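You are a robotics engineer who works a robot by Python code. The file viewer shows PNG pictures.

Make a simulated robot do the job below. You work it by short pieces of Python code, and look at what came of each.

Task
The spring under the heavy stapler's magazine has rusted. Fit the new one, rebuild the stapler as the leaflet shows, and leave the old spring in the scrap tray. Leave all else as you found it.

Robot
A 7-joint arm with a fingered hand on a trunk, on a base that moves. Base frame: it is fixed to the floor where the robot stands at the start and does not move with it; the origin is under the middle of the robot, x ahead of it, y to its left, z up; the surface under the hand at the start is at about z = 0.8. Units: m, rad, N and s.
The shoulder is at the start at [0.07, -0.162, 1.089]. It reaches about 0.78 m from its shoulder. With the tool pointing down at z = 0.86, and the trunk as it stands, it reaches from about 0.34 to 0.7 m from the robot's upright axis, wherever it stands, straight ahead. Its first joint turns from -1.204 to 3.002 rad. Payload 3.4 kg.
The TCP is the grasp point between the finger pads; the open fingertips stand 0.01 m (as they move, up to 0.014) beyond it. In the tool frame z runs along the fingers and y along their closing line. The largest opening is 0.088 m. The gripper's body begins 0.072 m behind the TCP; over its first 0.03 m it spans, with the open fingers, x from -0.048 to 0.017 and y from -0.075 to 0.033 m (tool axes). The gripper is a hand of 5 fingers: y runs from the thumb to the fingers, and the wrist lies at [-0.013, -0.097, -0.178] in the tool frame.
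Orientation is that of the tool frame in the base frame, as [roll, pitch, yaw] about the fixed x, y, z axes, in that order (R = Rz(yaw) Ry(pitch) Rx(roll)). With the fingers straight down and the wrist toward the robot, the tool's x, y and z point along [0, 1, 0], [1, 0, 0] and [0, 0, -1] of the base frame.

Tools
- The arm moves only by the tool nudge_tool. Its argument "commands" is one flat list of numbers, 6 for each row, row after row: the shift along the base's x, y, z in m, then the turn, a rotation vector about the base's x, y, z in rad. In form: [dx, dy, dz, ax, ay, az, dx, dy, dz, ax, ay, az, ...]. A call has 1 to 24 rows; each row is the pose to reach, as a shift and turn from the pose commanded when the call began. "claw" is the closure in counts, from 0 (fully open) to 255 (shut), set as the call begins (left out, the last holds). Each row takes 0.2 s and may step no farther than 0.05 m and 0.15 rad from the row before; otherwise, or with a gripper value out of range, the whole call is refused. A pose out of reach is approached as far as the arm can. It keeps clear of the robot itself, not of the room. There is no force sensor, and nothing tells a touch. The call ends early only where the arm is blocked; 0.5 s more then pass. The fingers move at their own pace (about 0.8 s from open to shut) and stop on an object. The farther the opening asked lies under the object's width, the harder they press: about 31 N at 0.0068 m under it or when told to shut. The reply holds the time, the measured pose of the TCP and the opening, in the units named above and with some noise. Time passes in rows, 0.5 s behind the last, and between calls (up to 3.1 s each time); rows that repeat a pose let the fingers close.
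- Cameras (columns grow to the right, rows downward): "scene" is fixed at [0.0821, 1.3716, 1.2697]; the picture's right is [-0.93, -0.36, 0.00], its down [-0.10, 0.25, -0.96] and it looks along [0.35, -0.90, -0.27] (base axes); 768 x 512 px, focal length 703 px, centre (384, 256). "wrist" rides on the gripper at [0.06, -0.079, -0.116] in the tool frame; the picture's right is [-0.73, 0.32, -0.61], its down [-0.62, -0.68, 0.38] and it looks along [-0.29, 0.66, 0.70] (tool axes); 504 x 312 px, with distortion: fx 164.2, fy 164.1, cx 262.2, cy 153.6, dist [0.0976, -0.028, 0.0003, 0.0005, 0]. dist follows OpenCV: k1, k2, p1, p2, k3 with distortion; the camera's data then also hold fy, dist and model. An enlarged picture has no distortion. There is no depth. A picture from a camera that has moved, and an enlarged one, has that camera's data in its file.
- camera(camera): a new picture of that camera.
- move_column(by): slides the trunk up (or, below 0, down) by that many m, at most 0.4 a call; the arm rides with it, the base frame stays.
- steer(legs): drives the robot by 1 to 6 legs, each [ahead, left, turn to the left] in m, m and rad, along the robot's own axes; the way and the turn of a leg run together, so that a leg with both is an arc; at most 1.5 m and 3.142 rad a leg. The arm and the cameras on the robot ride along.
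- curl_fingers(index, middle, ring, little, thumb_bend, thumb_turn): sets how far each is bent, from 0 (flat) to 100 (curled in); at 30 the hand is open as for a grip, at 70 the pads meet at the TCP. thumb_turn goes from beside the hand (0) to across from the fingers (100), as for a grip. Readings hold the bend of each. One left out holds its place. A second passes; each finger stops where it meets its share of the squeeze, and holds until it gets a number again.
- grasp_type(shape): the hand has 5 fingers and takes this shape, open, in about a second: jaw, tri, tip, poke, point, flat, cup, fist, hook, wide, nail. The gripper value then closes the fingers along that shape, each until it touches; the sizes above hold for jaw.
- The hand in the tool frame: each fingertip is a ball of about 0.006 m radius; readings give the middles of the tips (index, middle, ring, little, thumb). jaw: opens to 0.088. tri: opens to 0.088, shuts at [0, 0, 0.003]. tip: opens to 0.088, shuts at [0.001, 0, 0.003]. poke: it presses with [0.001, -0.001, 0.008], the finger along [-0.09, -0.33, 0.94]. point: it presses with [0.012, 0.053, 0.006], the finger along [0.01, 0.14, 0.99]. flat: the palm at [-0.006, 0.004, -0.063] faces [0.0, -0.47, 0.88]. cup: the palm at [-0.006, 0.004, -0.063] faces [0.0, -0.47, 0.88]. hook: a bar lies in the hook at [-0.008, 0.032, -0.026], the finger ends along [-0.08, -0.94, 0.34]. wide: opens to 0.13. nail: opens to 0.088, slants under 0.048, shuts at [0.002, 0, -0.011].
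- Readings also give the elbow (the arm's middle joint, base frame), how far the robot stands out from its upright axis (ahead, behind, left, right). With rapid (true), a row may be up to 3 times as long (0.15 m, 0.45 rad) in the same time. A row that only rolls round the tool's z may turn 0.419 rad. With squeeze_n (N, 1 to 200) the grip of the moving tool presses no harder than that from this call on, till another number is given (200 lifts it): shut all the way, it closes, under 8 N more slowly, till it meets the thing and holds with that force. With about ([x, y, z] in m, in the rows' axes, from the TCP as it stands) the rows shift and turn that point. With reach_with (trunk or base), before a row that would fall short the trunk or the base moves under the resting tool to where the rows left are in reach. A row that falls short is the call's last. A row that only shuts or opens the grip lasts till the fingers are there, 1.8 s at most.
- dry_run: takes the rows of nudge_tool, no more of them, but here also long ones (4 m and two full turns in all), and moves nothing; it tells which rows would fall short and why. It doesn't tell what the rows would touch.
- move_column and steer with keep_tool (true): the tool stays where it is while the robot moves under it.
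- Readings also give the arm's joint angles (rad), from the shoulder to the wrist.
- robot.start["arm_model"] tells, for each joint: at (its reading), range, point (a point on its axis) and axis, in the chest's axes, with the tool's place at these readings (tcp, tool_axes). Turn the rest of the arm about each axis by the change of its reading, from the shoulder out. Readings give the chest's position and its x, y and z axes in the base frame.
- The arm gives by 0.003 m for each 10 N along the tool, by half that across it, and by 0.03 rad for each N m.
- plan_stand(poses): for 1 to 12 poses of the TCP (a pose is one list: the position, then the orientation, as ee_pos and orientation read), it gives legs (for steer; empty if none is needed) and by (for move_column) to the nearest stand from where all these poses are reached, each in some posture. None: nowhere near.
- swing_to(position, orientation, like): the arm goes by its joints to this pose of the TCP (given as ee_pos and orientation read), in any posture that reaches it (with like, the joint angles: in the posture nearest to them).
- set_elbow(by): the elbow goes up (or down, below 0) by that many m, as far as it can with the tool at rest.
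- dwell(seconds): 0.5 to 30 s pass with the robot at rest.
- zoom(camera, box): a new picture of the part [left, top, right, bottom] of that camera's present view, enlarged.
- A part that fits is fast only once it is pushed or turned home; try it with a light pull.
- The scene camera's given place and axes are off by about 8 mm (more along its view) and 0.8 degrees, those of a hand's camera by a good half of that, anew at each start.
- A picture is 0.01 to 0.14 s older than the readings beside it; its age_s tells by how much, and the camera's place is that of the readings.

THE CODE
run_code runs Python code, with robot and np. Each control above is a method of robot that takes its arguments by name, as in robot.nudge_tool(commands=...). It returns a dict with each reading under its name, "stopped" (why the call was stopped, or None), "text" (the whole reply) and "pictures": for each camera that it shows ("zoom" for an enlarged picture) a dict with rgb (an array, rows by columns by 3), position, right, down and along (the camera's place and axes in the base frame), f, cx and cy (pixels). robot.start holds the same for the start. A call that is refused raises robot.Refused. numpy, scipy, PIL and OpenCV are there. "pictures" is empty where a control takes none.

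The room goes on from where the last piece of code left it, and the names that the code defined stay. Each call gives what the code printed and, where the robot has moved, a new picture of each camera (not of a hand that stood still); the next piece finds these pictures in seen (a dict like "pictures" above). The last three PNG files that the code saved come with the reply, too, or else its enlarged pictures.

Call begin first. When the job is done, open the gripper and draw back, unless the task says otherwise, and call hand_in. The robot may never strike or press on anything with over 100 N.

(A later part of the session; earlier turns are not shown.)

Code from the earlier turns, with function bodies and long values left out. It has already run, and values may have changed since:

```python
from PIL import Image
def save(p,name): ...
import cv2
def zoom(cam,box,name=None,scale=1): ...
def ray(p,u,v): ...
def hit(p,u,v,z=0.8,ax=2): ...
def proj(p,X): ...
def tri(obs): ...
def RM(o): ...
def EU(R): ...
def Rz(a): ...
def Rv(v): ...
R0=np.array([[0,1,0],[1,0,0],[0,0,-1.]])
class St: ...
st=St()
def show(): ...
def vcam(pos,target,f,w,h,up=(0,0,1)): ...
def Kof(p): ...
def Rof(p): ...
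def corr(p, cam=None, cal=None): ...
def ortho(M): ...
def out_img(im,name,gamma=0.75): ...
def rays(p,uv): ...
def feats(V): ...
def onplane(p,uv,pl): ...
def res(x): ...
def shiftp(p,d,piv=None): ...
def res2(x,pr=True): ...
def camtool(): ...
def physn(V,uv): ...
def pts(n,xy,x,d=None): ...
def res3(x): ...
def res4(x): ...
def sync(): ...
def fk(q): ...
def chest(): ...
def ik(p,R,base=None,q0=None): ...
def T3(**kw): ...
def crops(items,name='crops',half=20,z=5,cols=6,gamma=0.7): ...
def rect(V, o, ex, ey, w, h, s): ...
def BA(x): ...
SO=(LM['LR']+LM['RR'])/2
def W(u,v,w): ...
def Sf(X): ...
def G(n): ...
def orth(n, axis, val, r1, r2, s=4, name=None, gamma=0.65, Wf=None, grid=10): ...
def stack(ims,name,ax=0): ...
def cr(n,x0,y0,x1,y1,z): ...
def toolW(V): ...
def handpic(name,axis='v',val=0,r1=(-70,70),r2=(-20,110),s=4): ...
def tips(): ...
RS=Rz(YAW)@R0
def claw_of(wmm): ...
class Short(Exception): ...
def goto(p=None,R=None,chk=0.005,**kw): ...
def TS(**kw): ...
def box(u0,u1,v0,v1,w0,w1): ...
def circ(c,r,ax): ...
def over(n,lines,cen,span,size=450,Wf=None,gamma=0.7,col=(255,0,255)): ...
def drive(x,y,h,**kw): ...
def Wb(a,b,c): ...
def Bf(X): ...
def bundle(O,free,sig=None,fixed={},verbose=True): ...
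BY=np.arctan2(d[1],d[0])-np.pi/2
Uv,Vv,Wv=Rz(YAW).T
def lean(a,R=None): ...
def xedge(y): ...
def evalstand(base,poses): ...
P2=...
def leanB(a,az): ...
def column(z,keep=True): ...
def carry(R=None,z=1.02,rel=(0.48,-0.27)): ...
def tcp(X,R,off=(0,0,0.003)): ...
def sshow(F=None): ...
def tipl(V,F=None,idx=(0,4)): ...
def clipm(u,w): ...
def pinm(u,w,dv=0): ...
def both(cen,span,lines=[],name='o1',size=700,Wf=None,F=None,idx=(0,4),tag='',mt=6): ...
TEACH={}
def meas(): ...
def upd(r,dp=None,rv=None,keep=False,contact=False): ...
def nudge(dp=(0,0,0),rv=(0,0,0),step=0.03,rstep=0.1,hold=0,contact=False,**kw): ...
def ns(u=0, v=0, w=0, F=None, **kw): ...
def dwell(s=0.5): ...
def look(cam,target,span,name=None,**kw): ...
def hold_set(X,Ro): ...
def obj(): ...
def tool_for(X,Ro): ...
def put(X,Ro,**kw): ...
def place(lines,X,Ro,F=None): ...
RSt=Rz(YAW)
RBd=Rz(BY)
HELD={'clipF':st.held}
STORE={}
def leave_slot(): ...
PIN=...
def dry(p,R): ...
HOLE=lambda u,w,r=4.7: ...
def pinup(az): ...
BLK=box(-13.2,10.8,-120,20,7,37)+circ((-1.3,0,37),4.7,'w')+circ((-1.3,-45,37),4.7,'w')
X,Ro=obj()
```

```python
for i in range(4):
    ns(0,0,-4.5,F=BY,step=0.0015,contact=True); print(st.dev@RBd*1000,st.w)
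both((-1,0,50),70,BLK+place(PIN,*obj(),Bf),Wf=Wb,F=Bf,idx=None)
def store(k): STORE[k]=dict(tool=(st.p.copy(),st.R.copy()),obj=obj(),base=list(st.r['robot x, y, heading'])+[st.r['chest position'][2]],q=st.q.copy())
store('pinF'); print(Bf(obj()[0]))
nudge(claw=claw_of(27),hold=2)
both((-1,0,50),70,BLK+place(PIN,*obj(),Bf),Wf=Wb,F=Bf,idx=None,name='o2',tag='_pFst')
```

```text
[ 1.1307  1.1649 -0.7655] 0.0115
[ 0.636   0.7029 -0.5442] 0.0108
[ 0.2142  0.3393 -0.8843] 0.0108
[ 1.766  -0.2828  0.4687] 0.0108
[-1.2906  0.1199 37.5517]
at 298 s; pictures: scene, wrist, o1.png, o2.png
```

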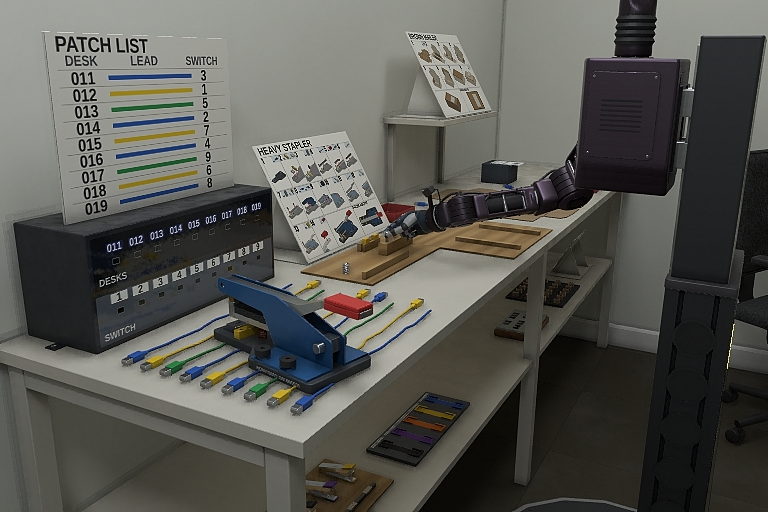

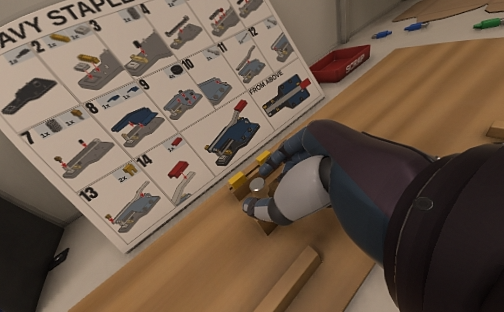

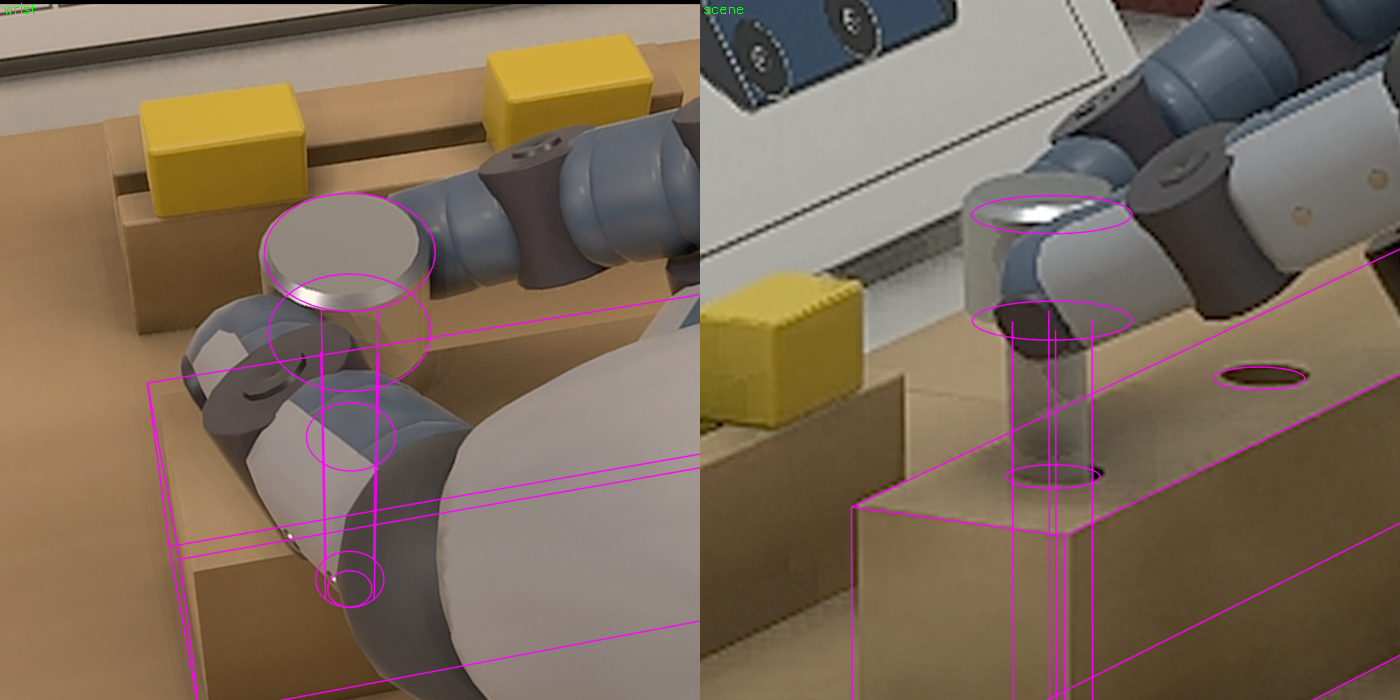

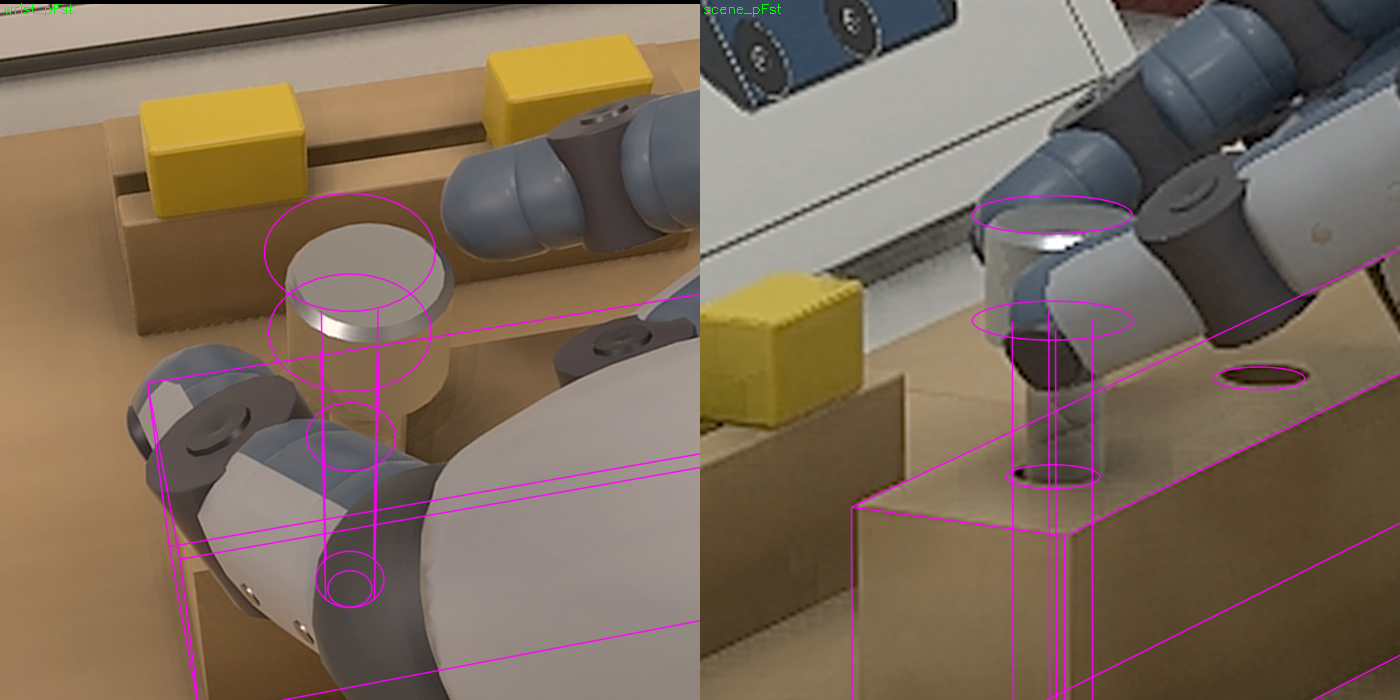

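```python
nudge(st.R@np.array([0,0,-0.03]),step=0.006); nudge([0,0,0.09])
carry(Rz(-0.13)@R0,z=1.03,rel=(0.47,-0.25)); column(1.29)
upd(robot.grasp_type(shape='tri')); nudge(claw=claw_of(40))
RL=Rz(np.pi/2)@RS
for base in [(0.11,0.35,0.4,1.27),(0.115,0.42,0.25,1.27),(0.115,0.42,0.1,1.25),(0.115,0.40,0.4,1.22)]: print(base,evalstand(base,P2))
drive(0.11,0.40,0.3); show()
goto(W(12,-20,220),RL); goto(tcp(W(12,0,125),RL),RL,step=0.015); show(); sshow()
LEV=[[(212,v,89),(212,v,105),(21,v,105),(-28,v,122.5),(-106,v,122.5),(-106,v,112.5),(-30,v,112.5),(18,v,89),(212,v,89)] for v in (-11,11)]+[[(212,-11,105),(212,11,105)]]+circ((204,11,97),4.6,'v')+box(-106,-38,-16.5,16.5,112.5,132.5)
PLT=[[(-52,v,23),(-52,v,66),(65,v,110),(212,v,110),(216,v,105),(216,v,88),(210,v,85),(104,v,75),(73,v,20)] for v in (-15.5,15.5)]
both((15,0,105),110,LEV+PLT,idx=(0,1,4))
```

```text
(0.11, 0.35, 0.4, 1.27) [0.5, 0.34, 0.78, 0.54, 0.54]
(0.115, 0.42, 0.25, 1.27) [0.49, 0.32, 0.75, 0.42, 0.49]
(0.115, 0.42, 0.1, 1.25) [0.54, 0.4, 0.68, 0.24, 0.44]
(0.115, 0.4, 0.4, 1.22) [0.31, 0.2, 0.74, 0.58, 0.48]
t 311.4 p [0.6326 0.3018 1.03  ] rpy [3.14, -0.005, 1.876] w 0.04 q [ 1.009  1.225 -1.206  2.112  0.801 -1.117  0.993] base [0.1025, 0.4024, 0.301] chest z 1.2897
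t 315.7 p [0.5341 0.4548 0.9274] rpy [-3.141, -0.005, 2.796] w 0.04 q [ 0.904  0.88  -1.401  2.007  0.871 -0.803  0.286] base [0.1025, 0.4025, 0.301] chest z 1.2866
tcp [ 11.5  -0.4 127.4] idx [  4.4  25.8 124.4] mid [ 18.5  25.4 124.8] th [ 11.7 -26.2 124.9] w 40.0 q [ 0.9   0.88 -1.4   2.01  0.87 -0.8   0.29]
at 316 s; pictures: scene, wrist, o1.png
```

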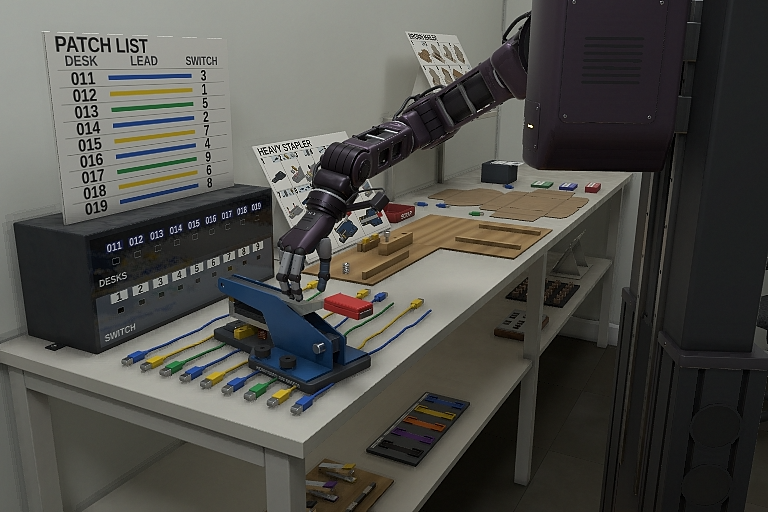

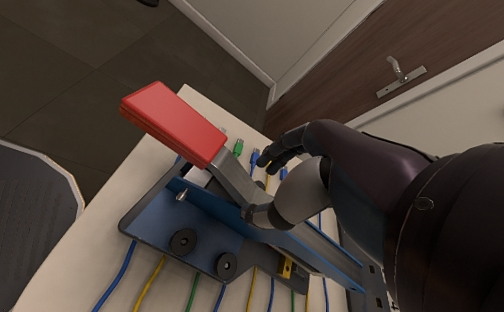

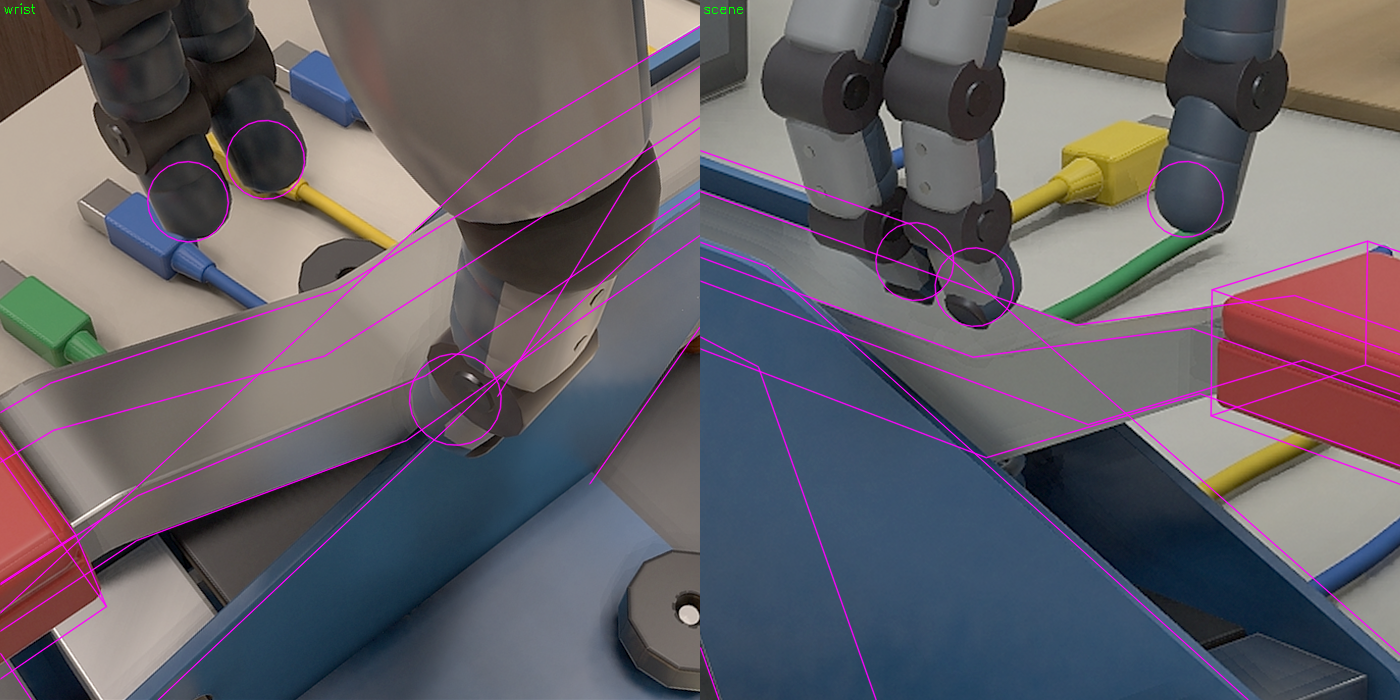

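```python
goto(tcp(W(12.5,0,101.3),RL),RL,step=0.004); sshow()
nudge(claw=255,squeeze_n=25,hold=3); sshow()
TEACH['lever']=(st.p.copy(),st.R.copy()); hold_set(W(0,0,0),RSt)
def wide(lines=[],name='o1',cen=(55,0,95),span=330,tag='',w=1400,h=700,Wf=None):
    Wf=Wf or W
    V=look('scene',Wf(*cen),span/1000,'sw'+tag,w=w,h=h,maxt=6,savef=False); im=(255*(V['rgb']/255.)**0.7).astype(np.uint8); Vg=G('sw'+tag)
    for l in lines: cv2.polylines(im,[np.round(proj(Vg,[Wf(*x) for x in l])*16).astype(np.int32)],False,(255,0,255),1,cv2.LINE_AA,4)
    Image.fromarray(im).save(name+'.png')
wide(place(LEV,*obj()),span=270,tag='_lev0')
ns(0,0,3,step=0.001,contact=True); print(st.dev@RSt*1000,st.devr@RSt)
ns(0,0,3,step=0.001,contact=True); print(st.dev@RSt*1000,st.devr@RSt); sshow()
wide(place(LEV,*obj()),'o2',span=270)
```

```text
tcp [ 12.8  -0.2 104.7] idx [  5.9  26.  101.5] mid [ 19.9  25.5 102.1] th [ 13.  -26.  102.3] w 40.0 q [ 0.86  0.86 -1.41  1.96  0.83 -0.77  0.28]
tcp [ 12.8  -0.2 104.7] idx [  6.4  15.2 102. ] mid [ 18.8  15.9 102. ] th [ 12.  -14.2 102.1] w 16.6 q [ 0.86  0.86 -1.41  1.96  0.82 -0.77  0.28]
[ 0.5391 -0.1991 -1.5414] [-0.0029 -0.0004 -0.0006]
[-0.1512 -0.4481  0.1965] [-0.002  -0.0006  0.003 ]
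tcp [ 12.8  -0.2 110.7] idx [  7.6  15.7 107.4] mid [ 22.9  16.1 107.6] th [ 13.9 -14.2 109. ] w 16.9 q [ 0.87  0.86 -1.41  1.96  0.84 -0.78  0.28]
at 321 s; pictures: scene, wrist, o1.png, o2.png
```

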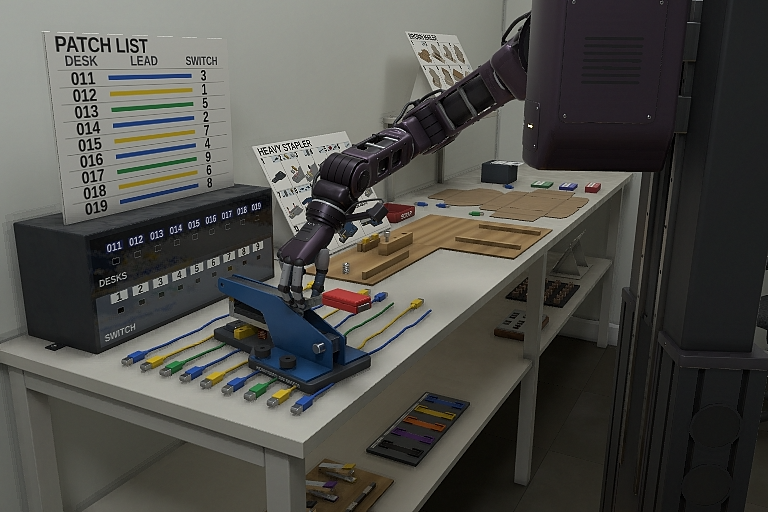

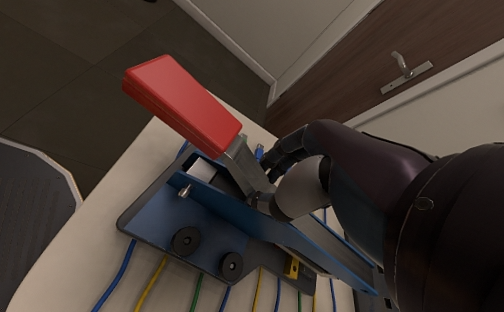

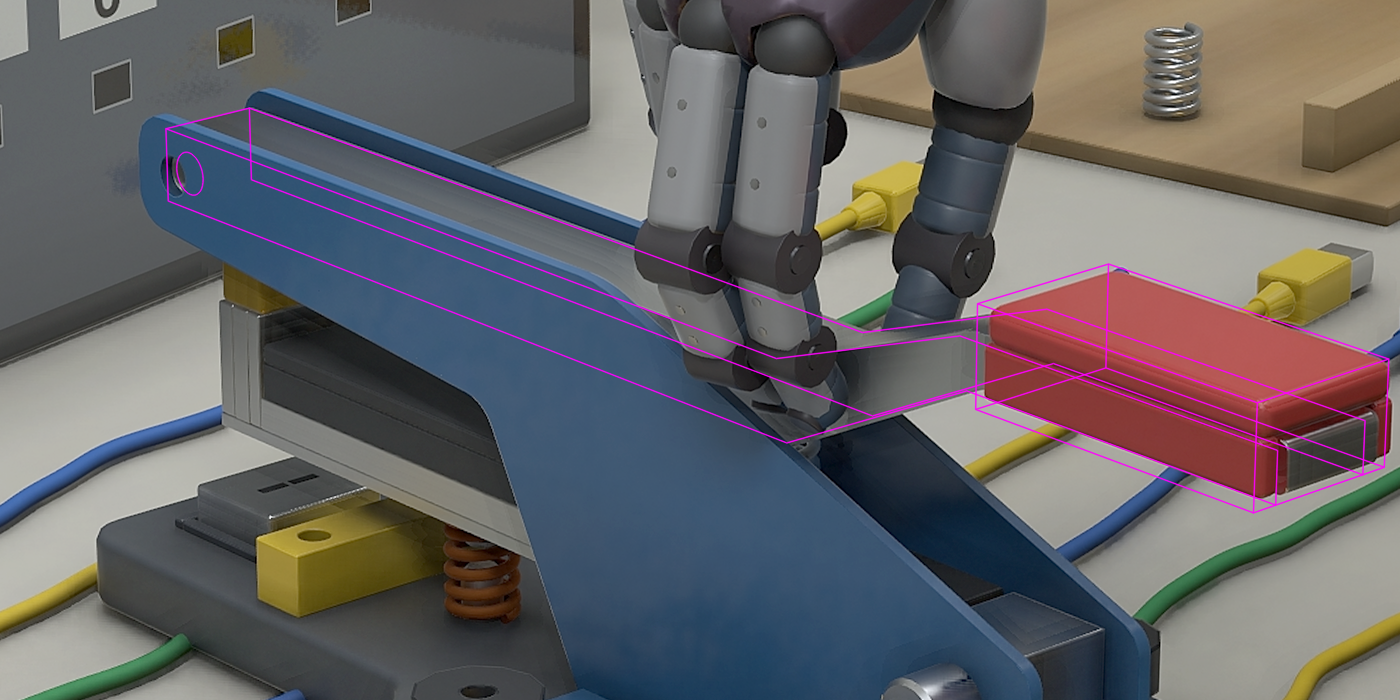

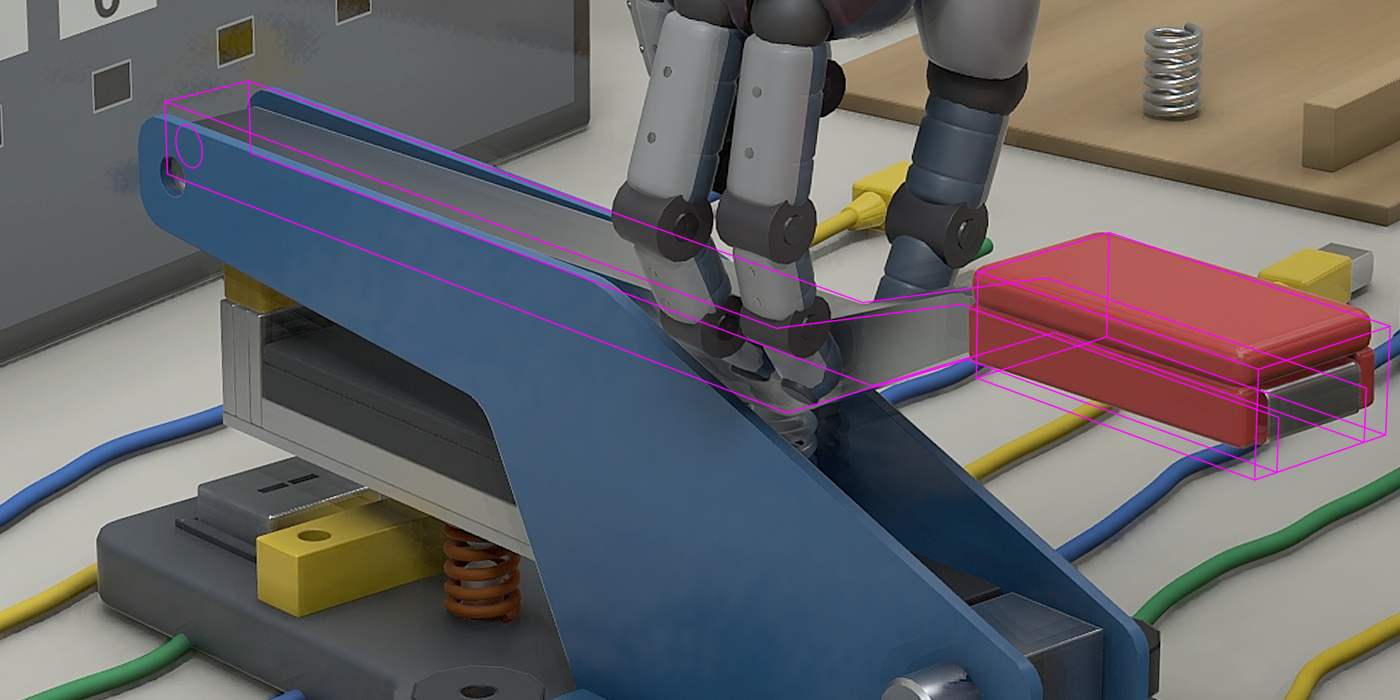

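```python
both((15,0,92),70,[],idx=(0,1,4))
dwell(1); sshow(); print(st.r['bend'])
```

```text
tcp [ 12.8  -0.2 110.7] idx [  7.6  15.7 107.4] mid [ 22.9  16.1 107.6] th [ 13.9 -14.2 109. ] w 16.9 q [ 0.87  0.86 -1.41  1.96  0.84 -0.78  0.28]
[61.0, 62.0, 100.0, 100.0, 62.0, 100.0]
at 322 s; pictures: scene, wrist, o1.png
```

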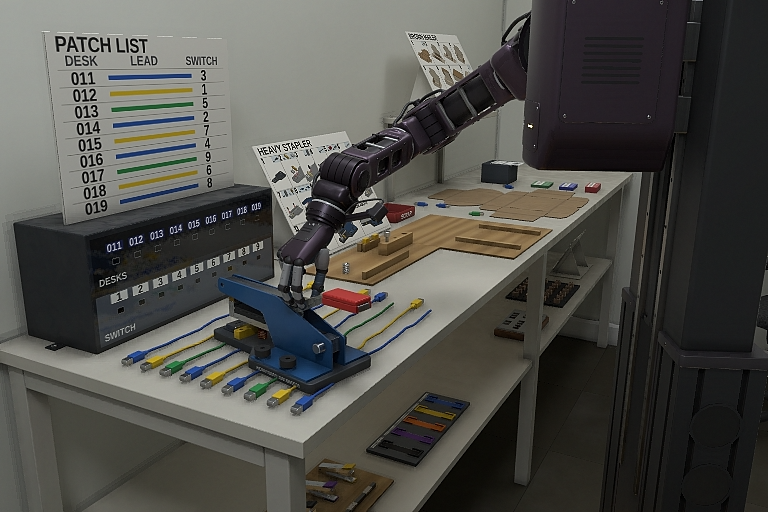

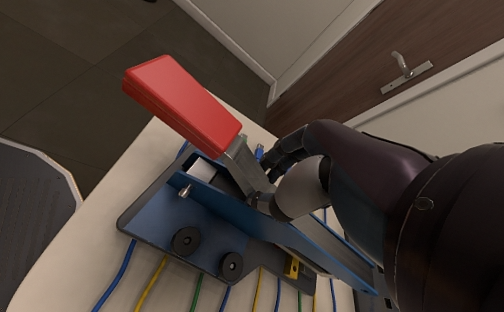

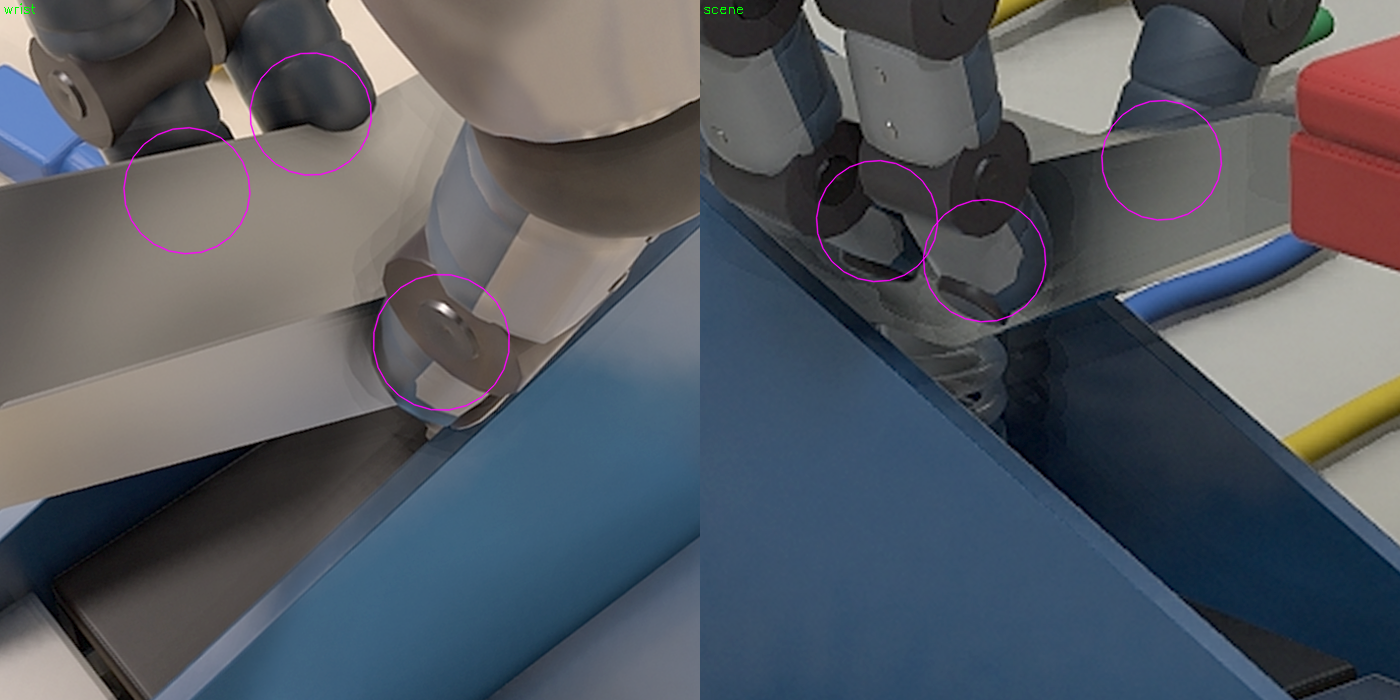

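```python
ns(0,0,6,step=0.001,contact=True); print(st.dev@RSt*1000,st.devr@RSt); sshow()
wide(place(LEV,*obj()),'o1',span=290)
```

```text
[0.5293 0.0488 0.1574] [-0.0014 -0.0003 -0.    ]
tcp [ 12.8  -0.2 116.7] idx [  7.6  15.7 113.4] mid [ 22.9  16.1 113.6] th [ 13.9 -14.2 115. ] w 16.8 q [ 0.88  0.87 -1.4   1.98  0.85 -0.79  0.28]
at 324 s; pictures: scene, wrist, o1.png
```

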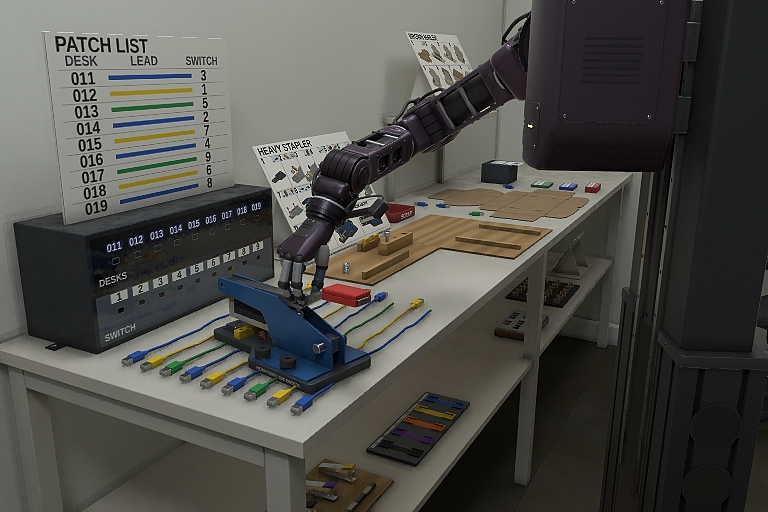

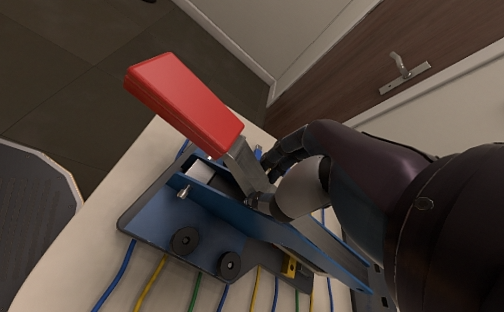

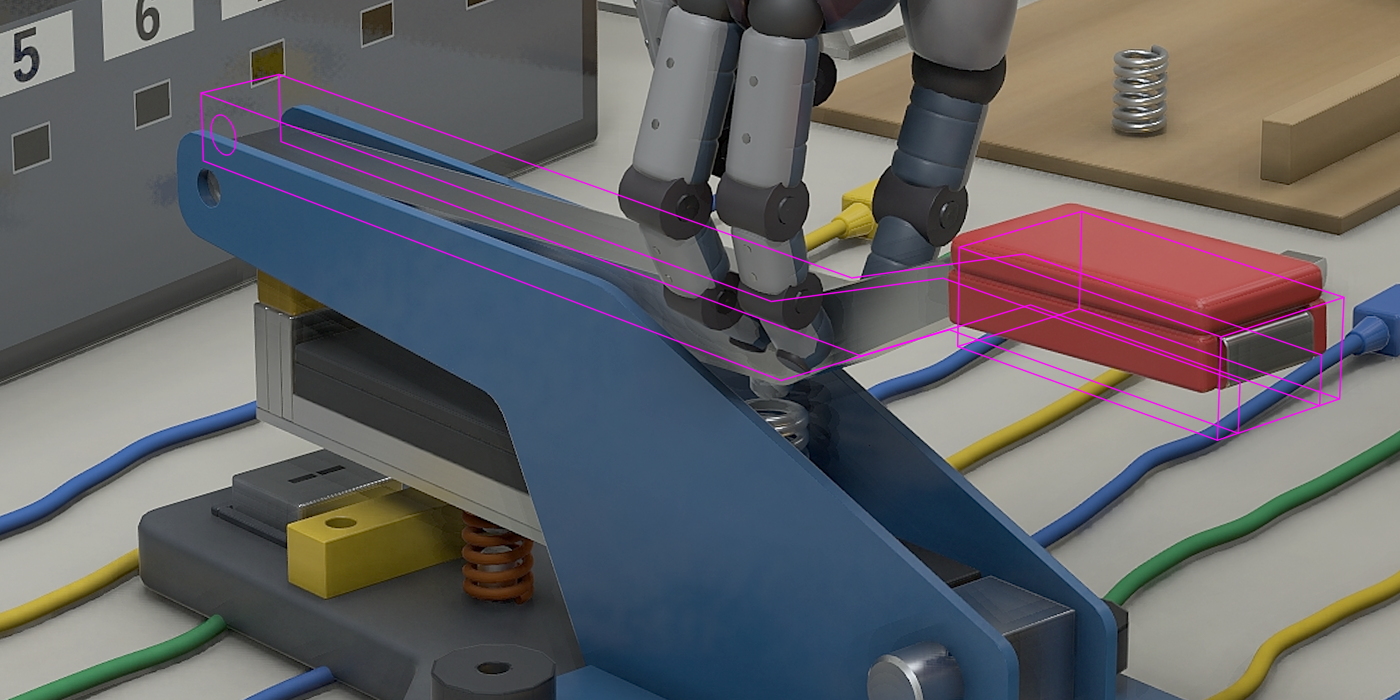

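```python
SPR=lambda u,v,w0,w1,r=7: circ((u,v,w0),r,'w')+circ((u,v,w1),r,'w')
both((22,0,92),50,SPR(23,0,66,89),idx=None)
wide([],'o2',cen=(195,0,97),span=70,w=900,h=600)
```

```text
at 324 s; pictures: o1.png, o2.png
```

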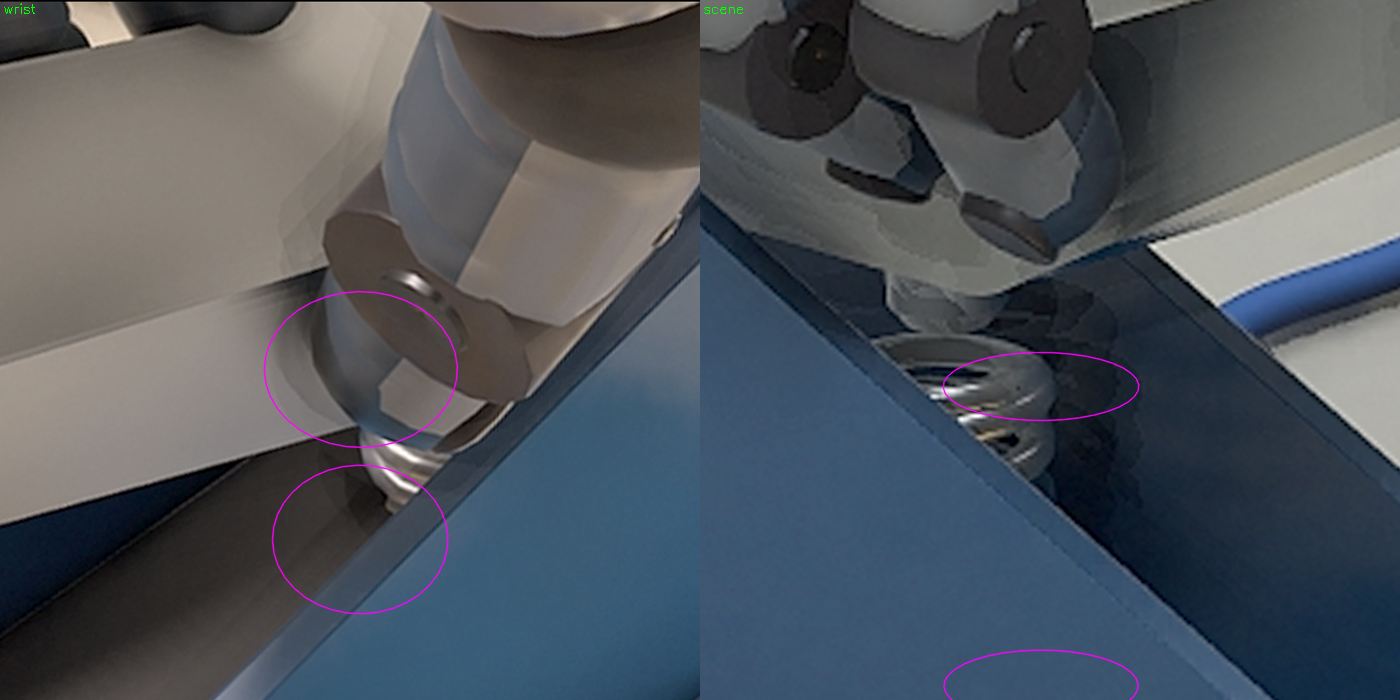

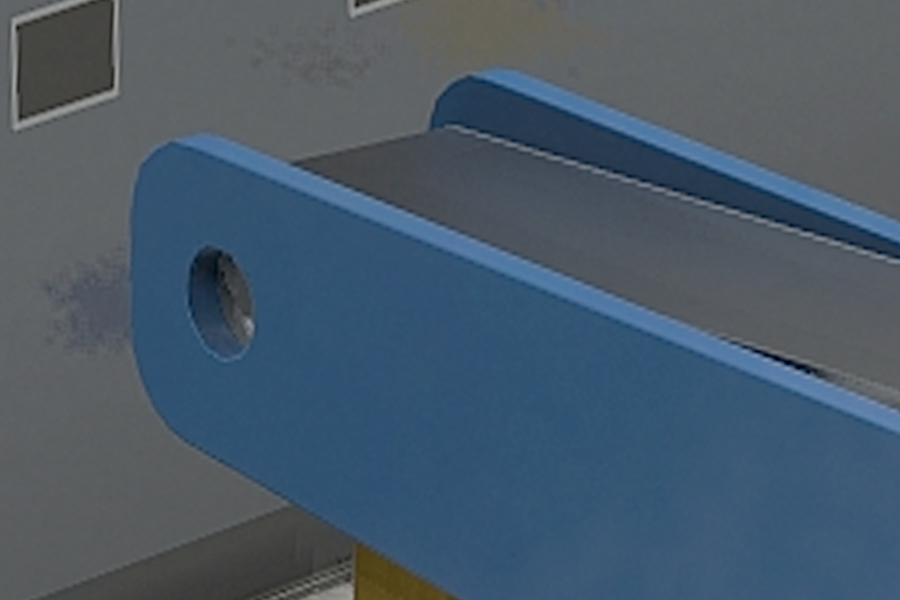

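```python
ns(0,-0.6,0,contact=True)
ns(0,0,-5,step=0.001,contact=True); print(st.dev@RSt*1000)
ns(0,0,-4,step=0.001,contact=True); print(st.dev@RSt*1000)
ns(0,0,-2.5,step=0.001,contact=True); print(st.dev@RSt*1000); sshow()
wide(LEV,'o1',span=290)
```

```text
[0.3363 0.1843 0.2058]
[-0.7617 -0.193   0.8651]
[0.0611 0.341  0.5297]
tcp [ 12.8  -0.8 105.2] idx [  7.6  15.1 101.9] mid [ 22.9  15.5 102.1] th [ 15.4 -15.4 103.1] w 16.9 q [ 0.86  0.86 -1.41  1.96  0.83 -0.77  0.28]
at 328 s; pictures: scene, wrist, o1.png
```

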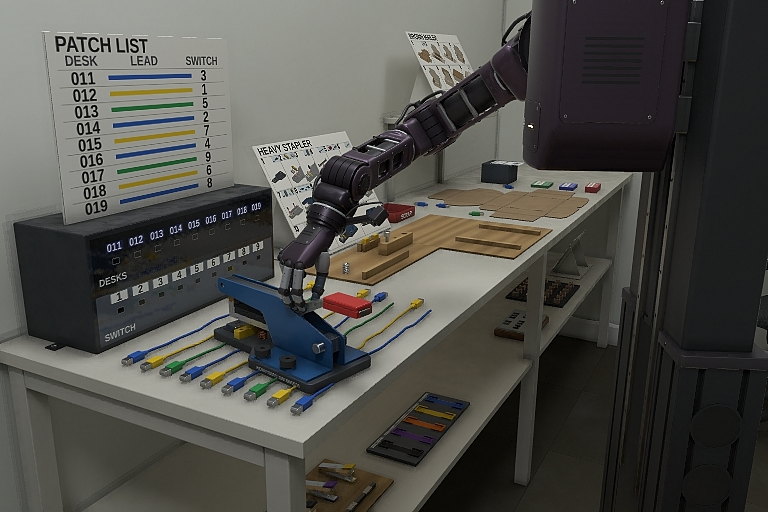

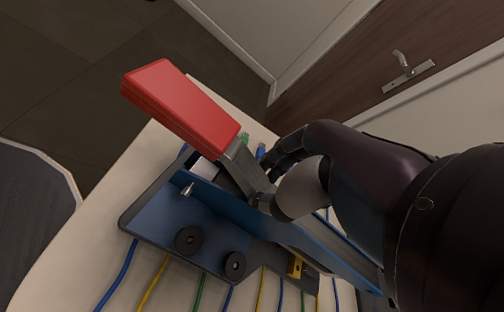

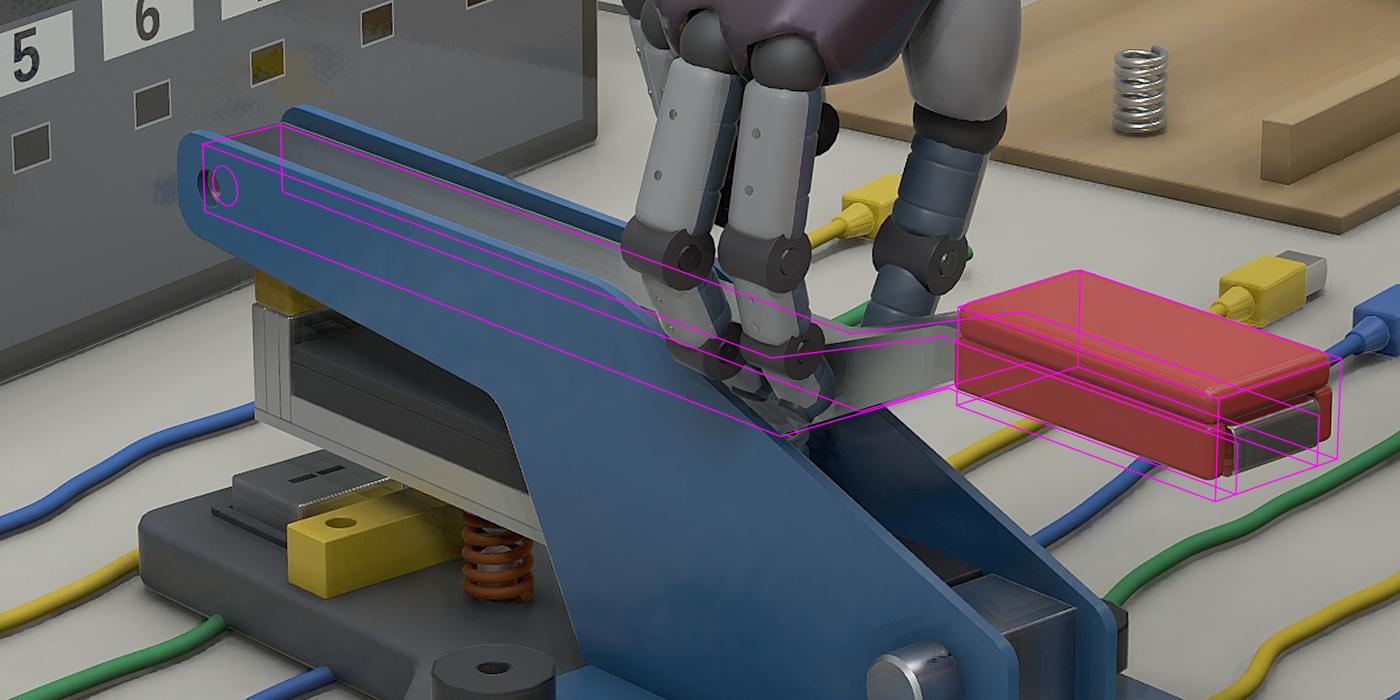

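```python
nudge(claw=claw_of(36),hold=2); sshow()
goto(tcp(W(11,0,100.3),RL),RL,step=0.004); sshow()
wide(LEV,'o1',span=290)
nudge(claw=255,squeeze_n=200,hold=4); sshow(); print(st.r['text'])
hold_set(W(0,0,0),RSt)
ns(0,0,6,step=0.003,contact=True); print(st.dev@RSt*1000,st.devr@RSt); sshow()
wide(place(LEV,*obj()),'o2',span=290)
```

```text
tcp [ 12.8  -0.8 105.2] idx [  5.8  23.5 102. ] mid [ 20.6  23.3 101.9] th [ 12.2 -25.5 102.1] w 36.4 q [ 0.86  0.86 -1.41  1.95  0.83 -0.77  0.28]
tcp [ 11.2   0.  103.5] idx [  4.2  24.3 100.3] mid [ 19.   24.1 100.2] th [ 10.6 -24.7 100.3] w 36.4 q [ 0.86  0.85 -1.41  1.95  0.82 -0.77  0.28]
tcp [ 11.2   0.  103.5] idx [  8.3  13.7 100.9] mid [ 20.2  14.  100.5] th [ 12.  -14.8 101.3] w 15.3 q [ 0.86  0.85 -1.41  1.95  0.83 -0.76  0.27]
time_s: 332.2
ee_pos: [0.5345, 0.4555, 0.9025]
orientation: [-3.14, -0.001, 2.794]
grip_width: 0.0153
shape: tri
bend: [63.0, 63.0, 100.0, 100.0, 61.0, 100.0]
fingertips: [[0.0029, 0.0137, 0.0026], [-0.009, 0.014, 0.003], [-0.0212, -0.0046, -0.0533], [-0.0297, -0.0055, -0.0575], [-0.0008, -0.0148, 0.0022]]
joint angles: [0.855, 0.853, -1.408, 1.951, 0.829, -0.761, 0.274]
elbow: [0.4489, 0.1136, 1.1452]
joints allow a turn about the tool's z of: [0.873, -3.316]
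trunk travel left (down, up): [-0.775, 0.165]
robot x, y, heading: [0.1025, 0.4025, 0.301]
stands out: [0.479, 0.261, 0.261, 0.443]
chest position: [0.1057, 0.4003, 1.2866]
chest axes: [[0.9549, 0.297, -0.0005], [-0.297, 0.9549, 0.0012], [0.0008, -0.001, 1.0]]
[ 0.1914  1.3077 -1.1643] [-0.0009  0.0027  0.0034]
tcp [ 11.2   0.  109.5] idx [  7.9  13.7 106.6] mid [ 19.3  14.3 106.3] th [ 12.  -14.8 107.3] w 14.7 q [ 0.86  0.86 -1.4   1.96  0.84 -0.78  0.28]
at 333 s; pictures: scene, wrist, o1.png, o2.png
```

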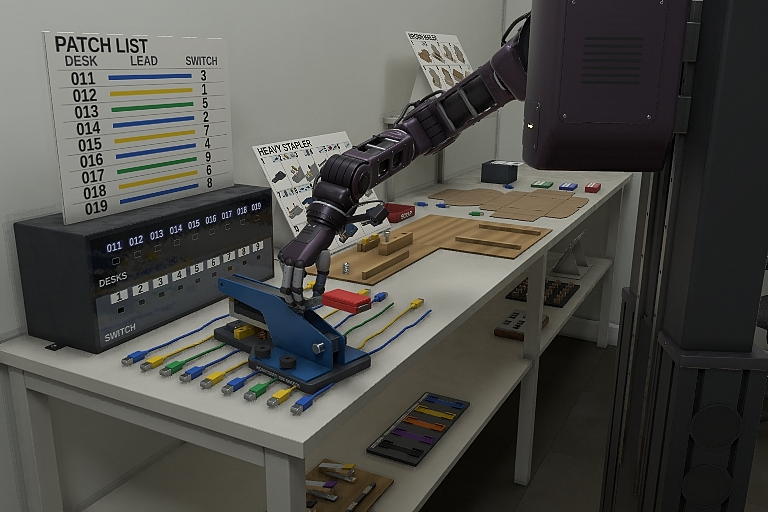

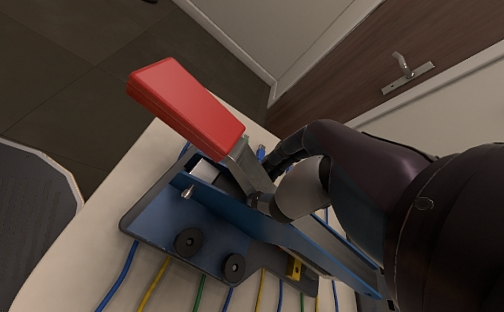

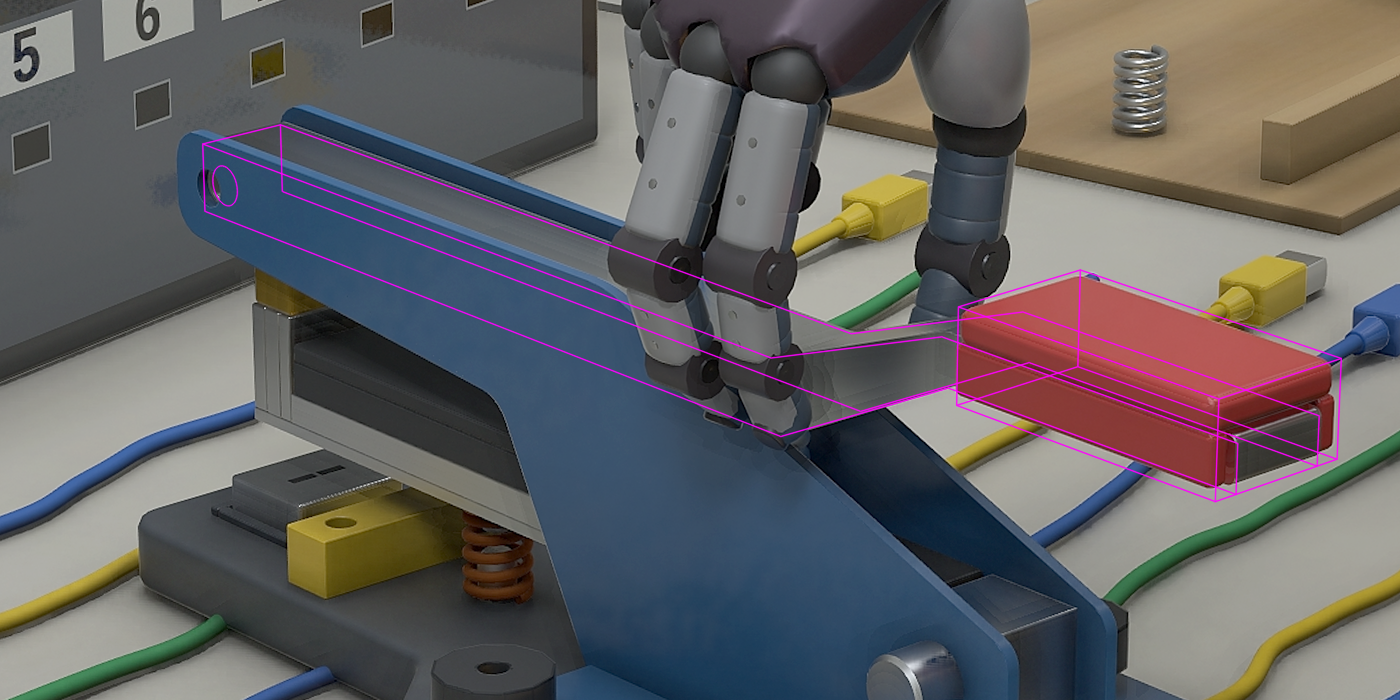

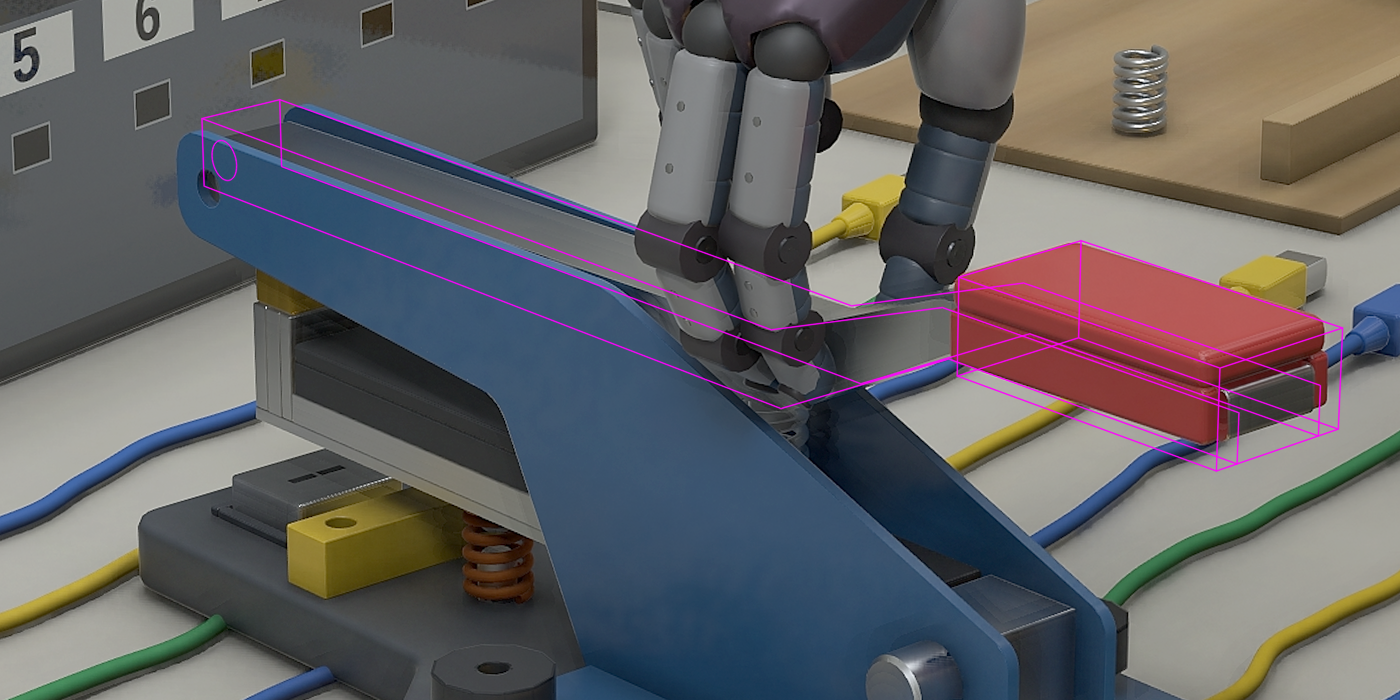

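```python
ns(0,0,-5.5,step=0.002,contact=True); nudge(claw=claw_of(38),hold=2,squeeze_n=20)
ns(0,0,25,step=0.005); ns(0,-20,100,step=0.025)
RM90=Rz(-np.pi/2)@RS
def back(a,R=None): return Rv(Vv*(-a))@(RM90 if R is None else R)   # a>0: hand leans to the stapler's rear
print(Sf(SO+back(0.3)@[0,0,-0.1]))
P6=[(W(12,0,103),back(0.0)),(W(12,0,103),back(0.3)),(W(12,0,200),back(0.3)),(W(12,0,200),back(0.0))]
for base in [(0.19,0.86,-0.6,1.33),(0.17,0.8,-0.35,1.33),(0.16,0.8,-0.13,1.33),(0.16,0.8,-0.35,1.40),(0.13,0.86,-0.35,1.36),(0.17,0.92,-0.5,1.36),(0.1,0.75,-0.13,1.36)]: print(base,evalstand(base,P6))
goto(W(40,-60,230),RS)
wide(LEV,'o1',span=290)
```

```text
[-29.552    0.      95.5336]
(0.19, 0.86, -0.6, 1.33) [0.12, 0.09, -0.73, 0.11]
(0.17, 0.8, -0.35, 1.33) [0.08, 0.05, -3.69, 0.05]
(0.16, 0.8, -0.13, 1.33) [0.02, 0.06, -2.68, 0.01]
(0.16, 0.8, -0.35, 1.4) [0.12, 0.15, 0.0, 0.1]
(0.13, 0.86, -0.35, 1.36) [0.14, 0.16, 0.02, 0.1]
(0.17, 0.92, -0.5, 1.36) [0.16, 0.21, 0.08, 0.12]
(0.1, 0.75, -0.13, 1.36) [0.11, 0.06, -2.69, 0.07]
at 342 s; pictures: scene, wrist, o1.png
```

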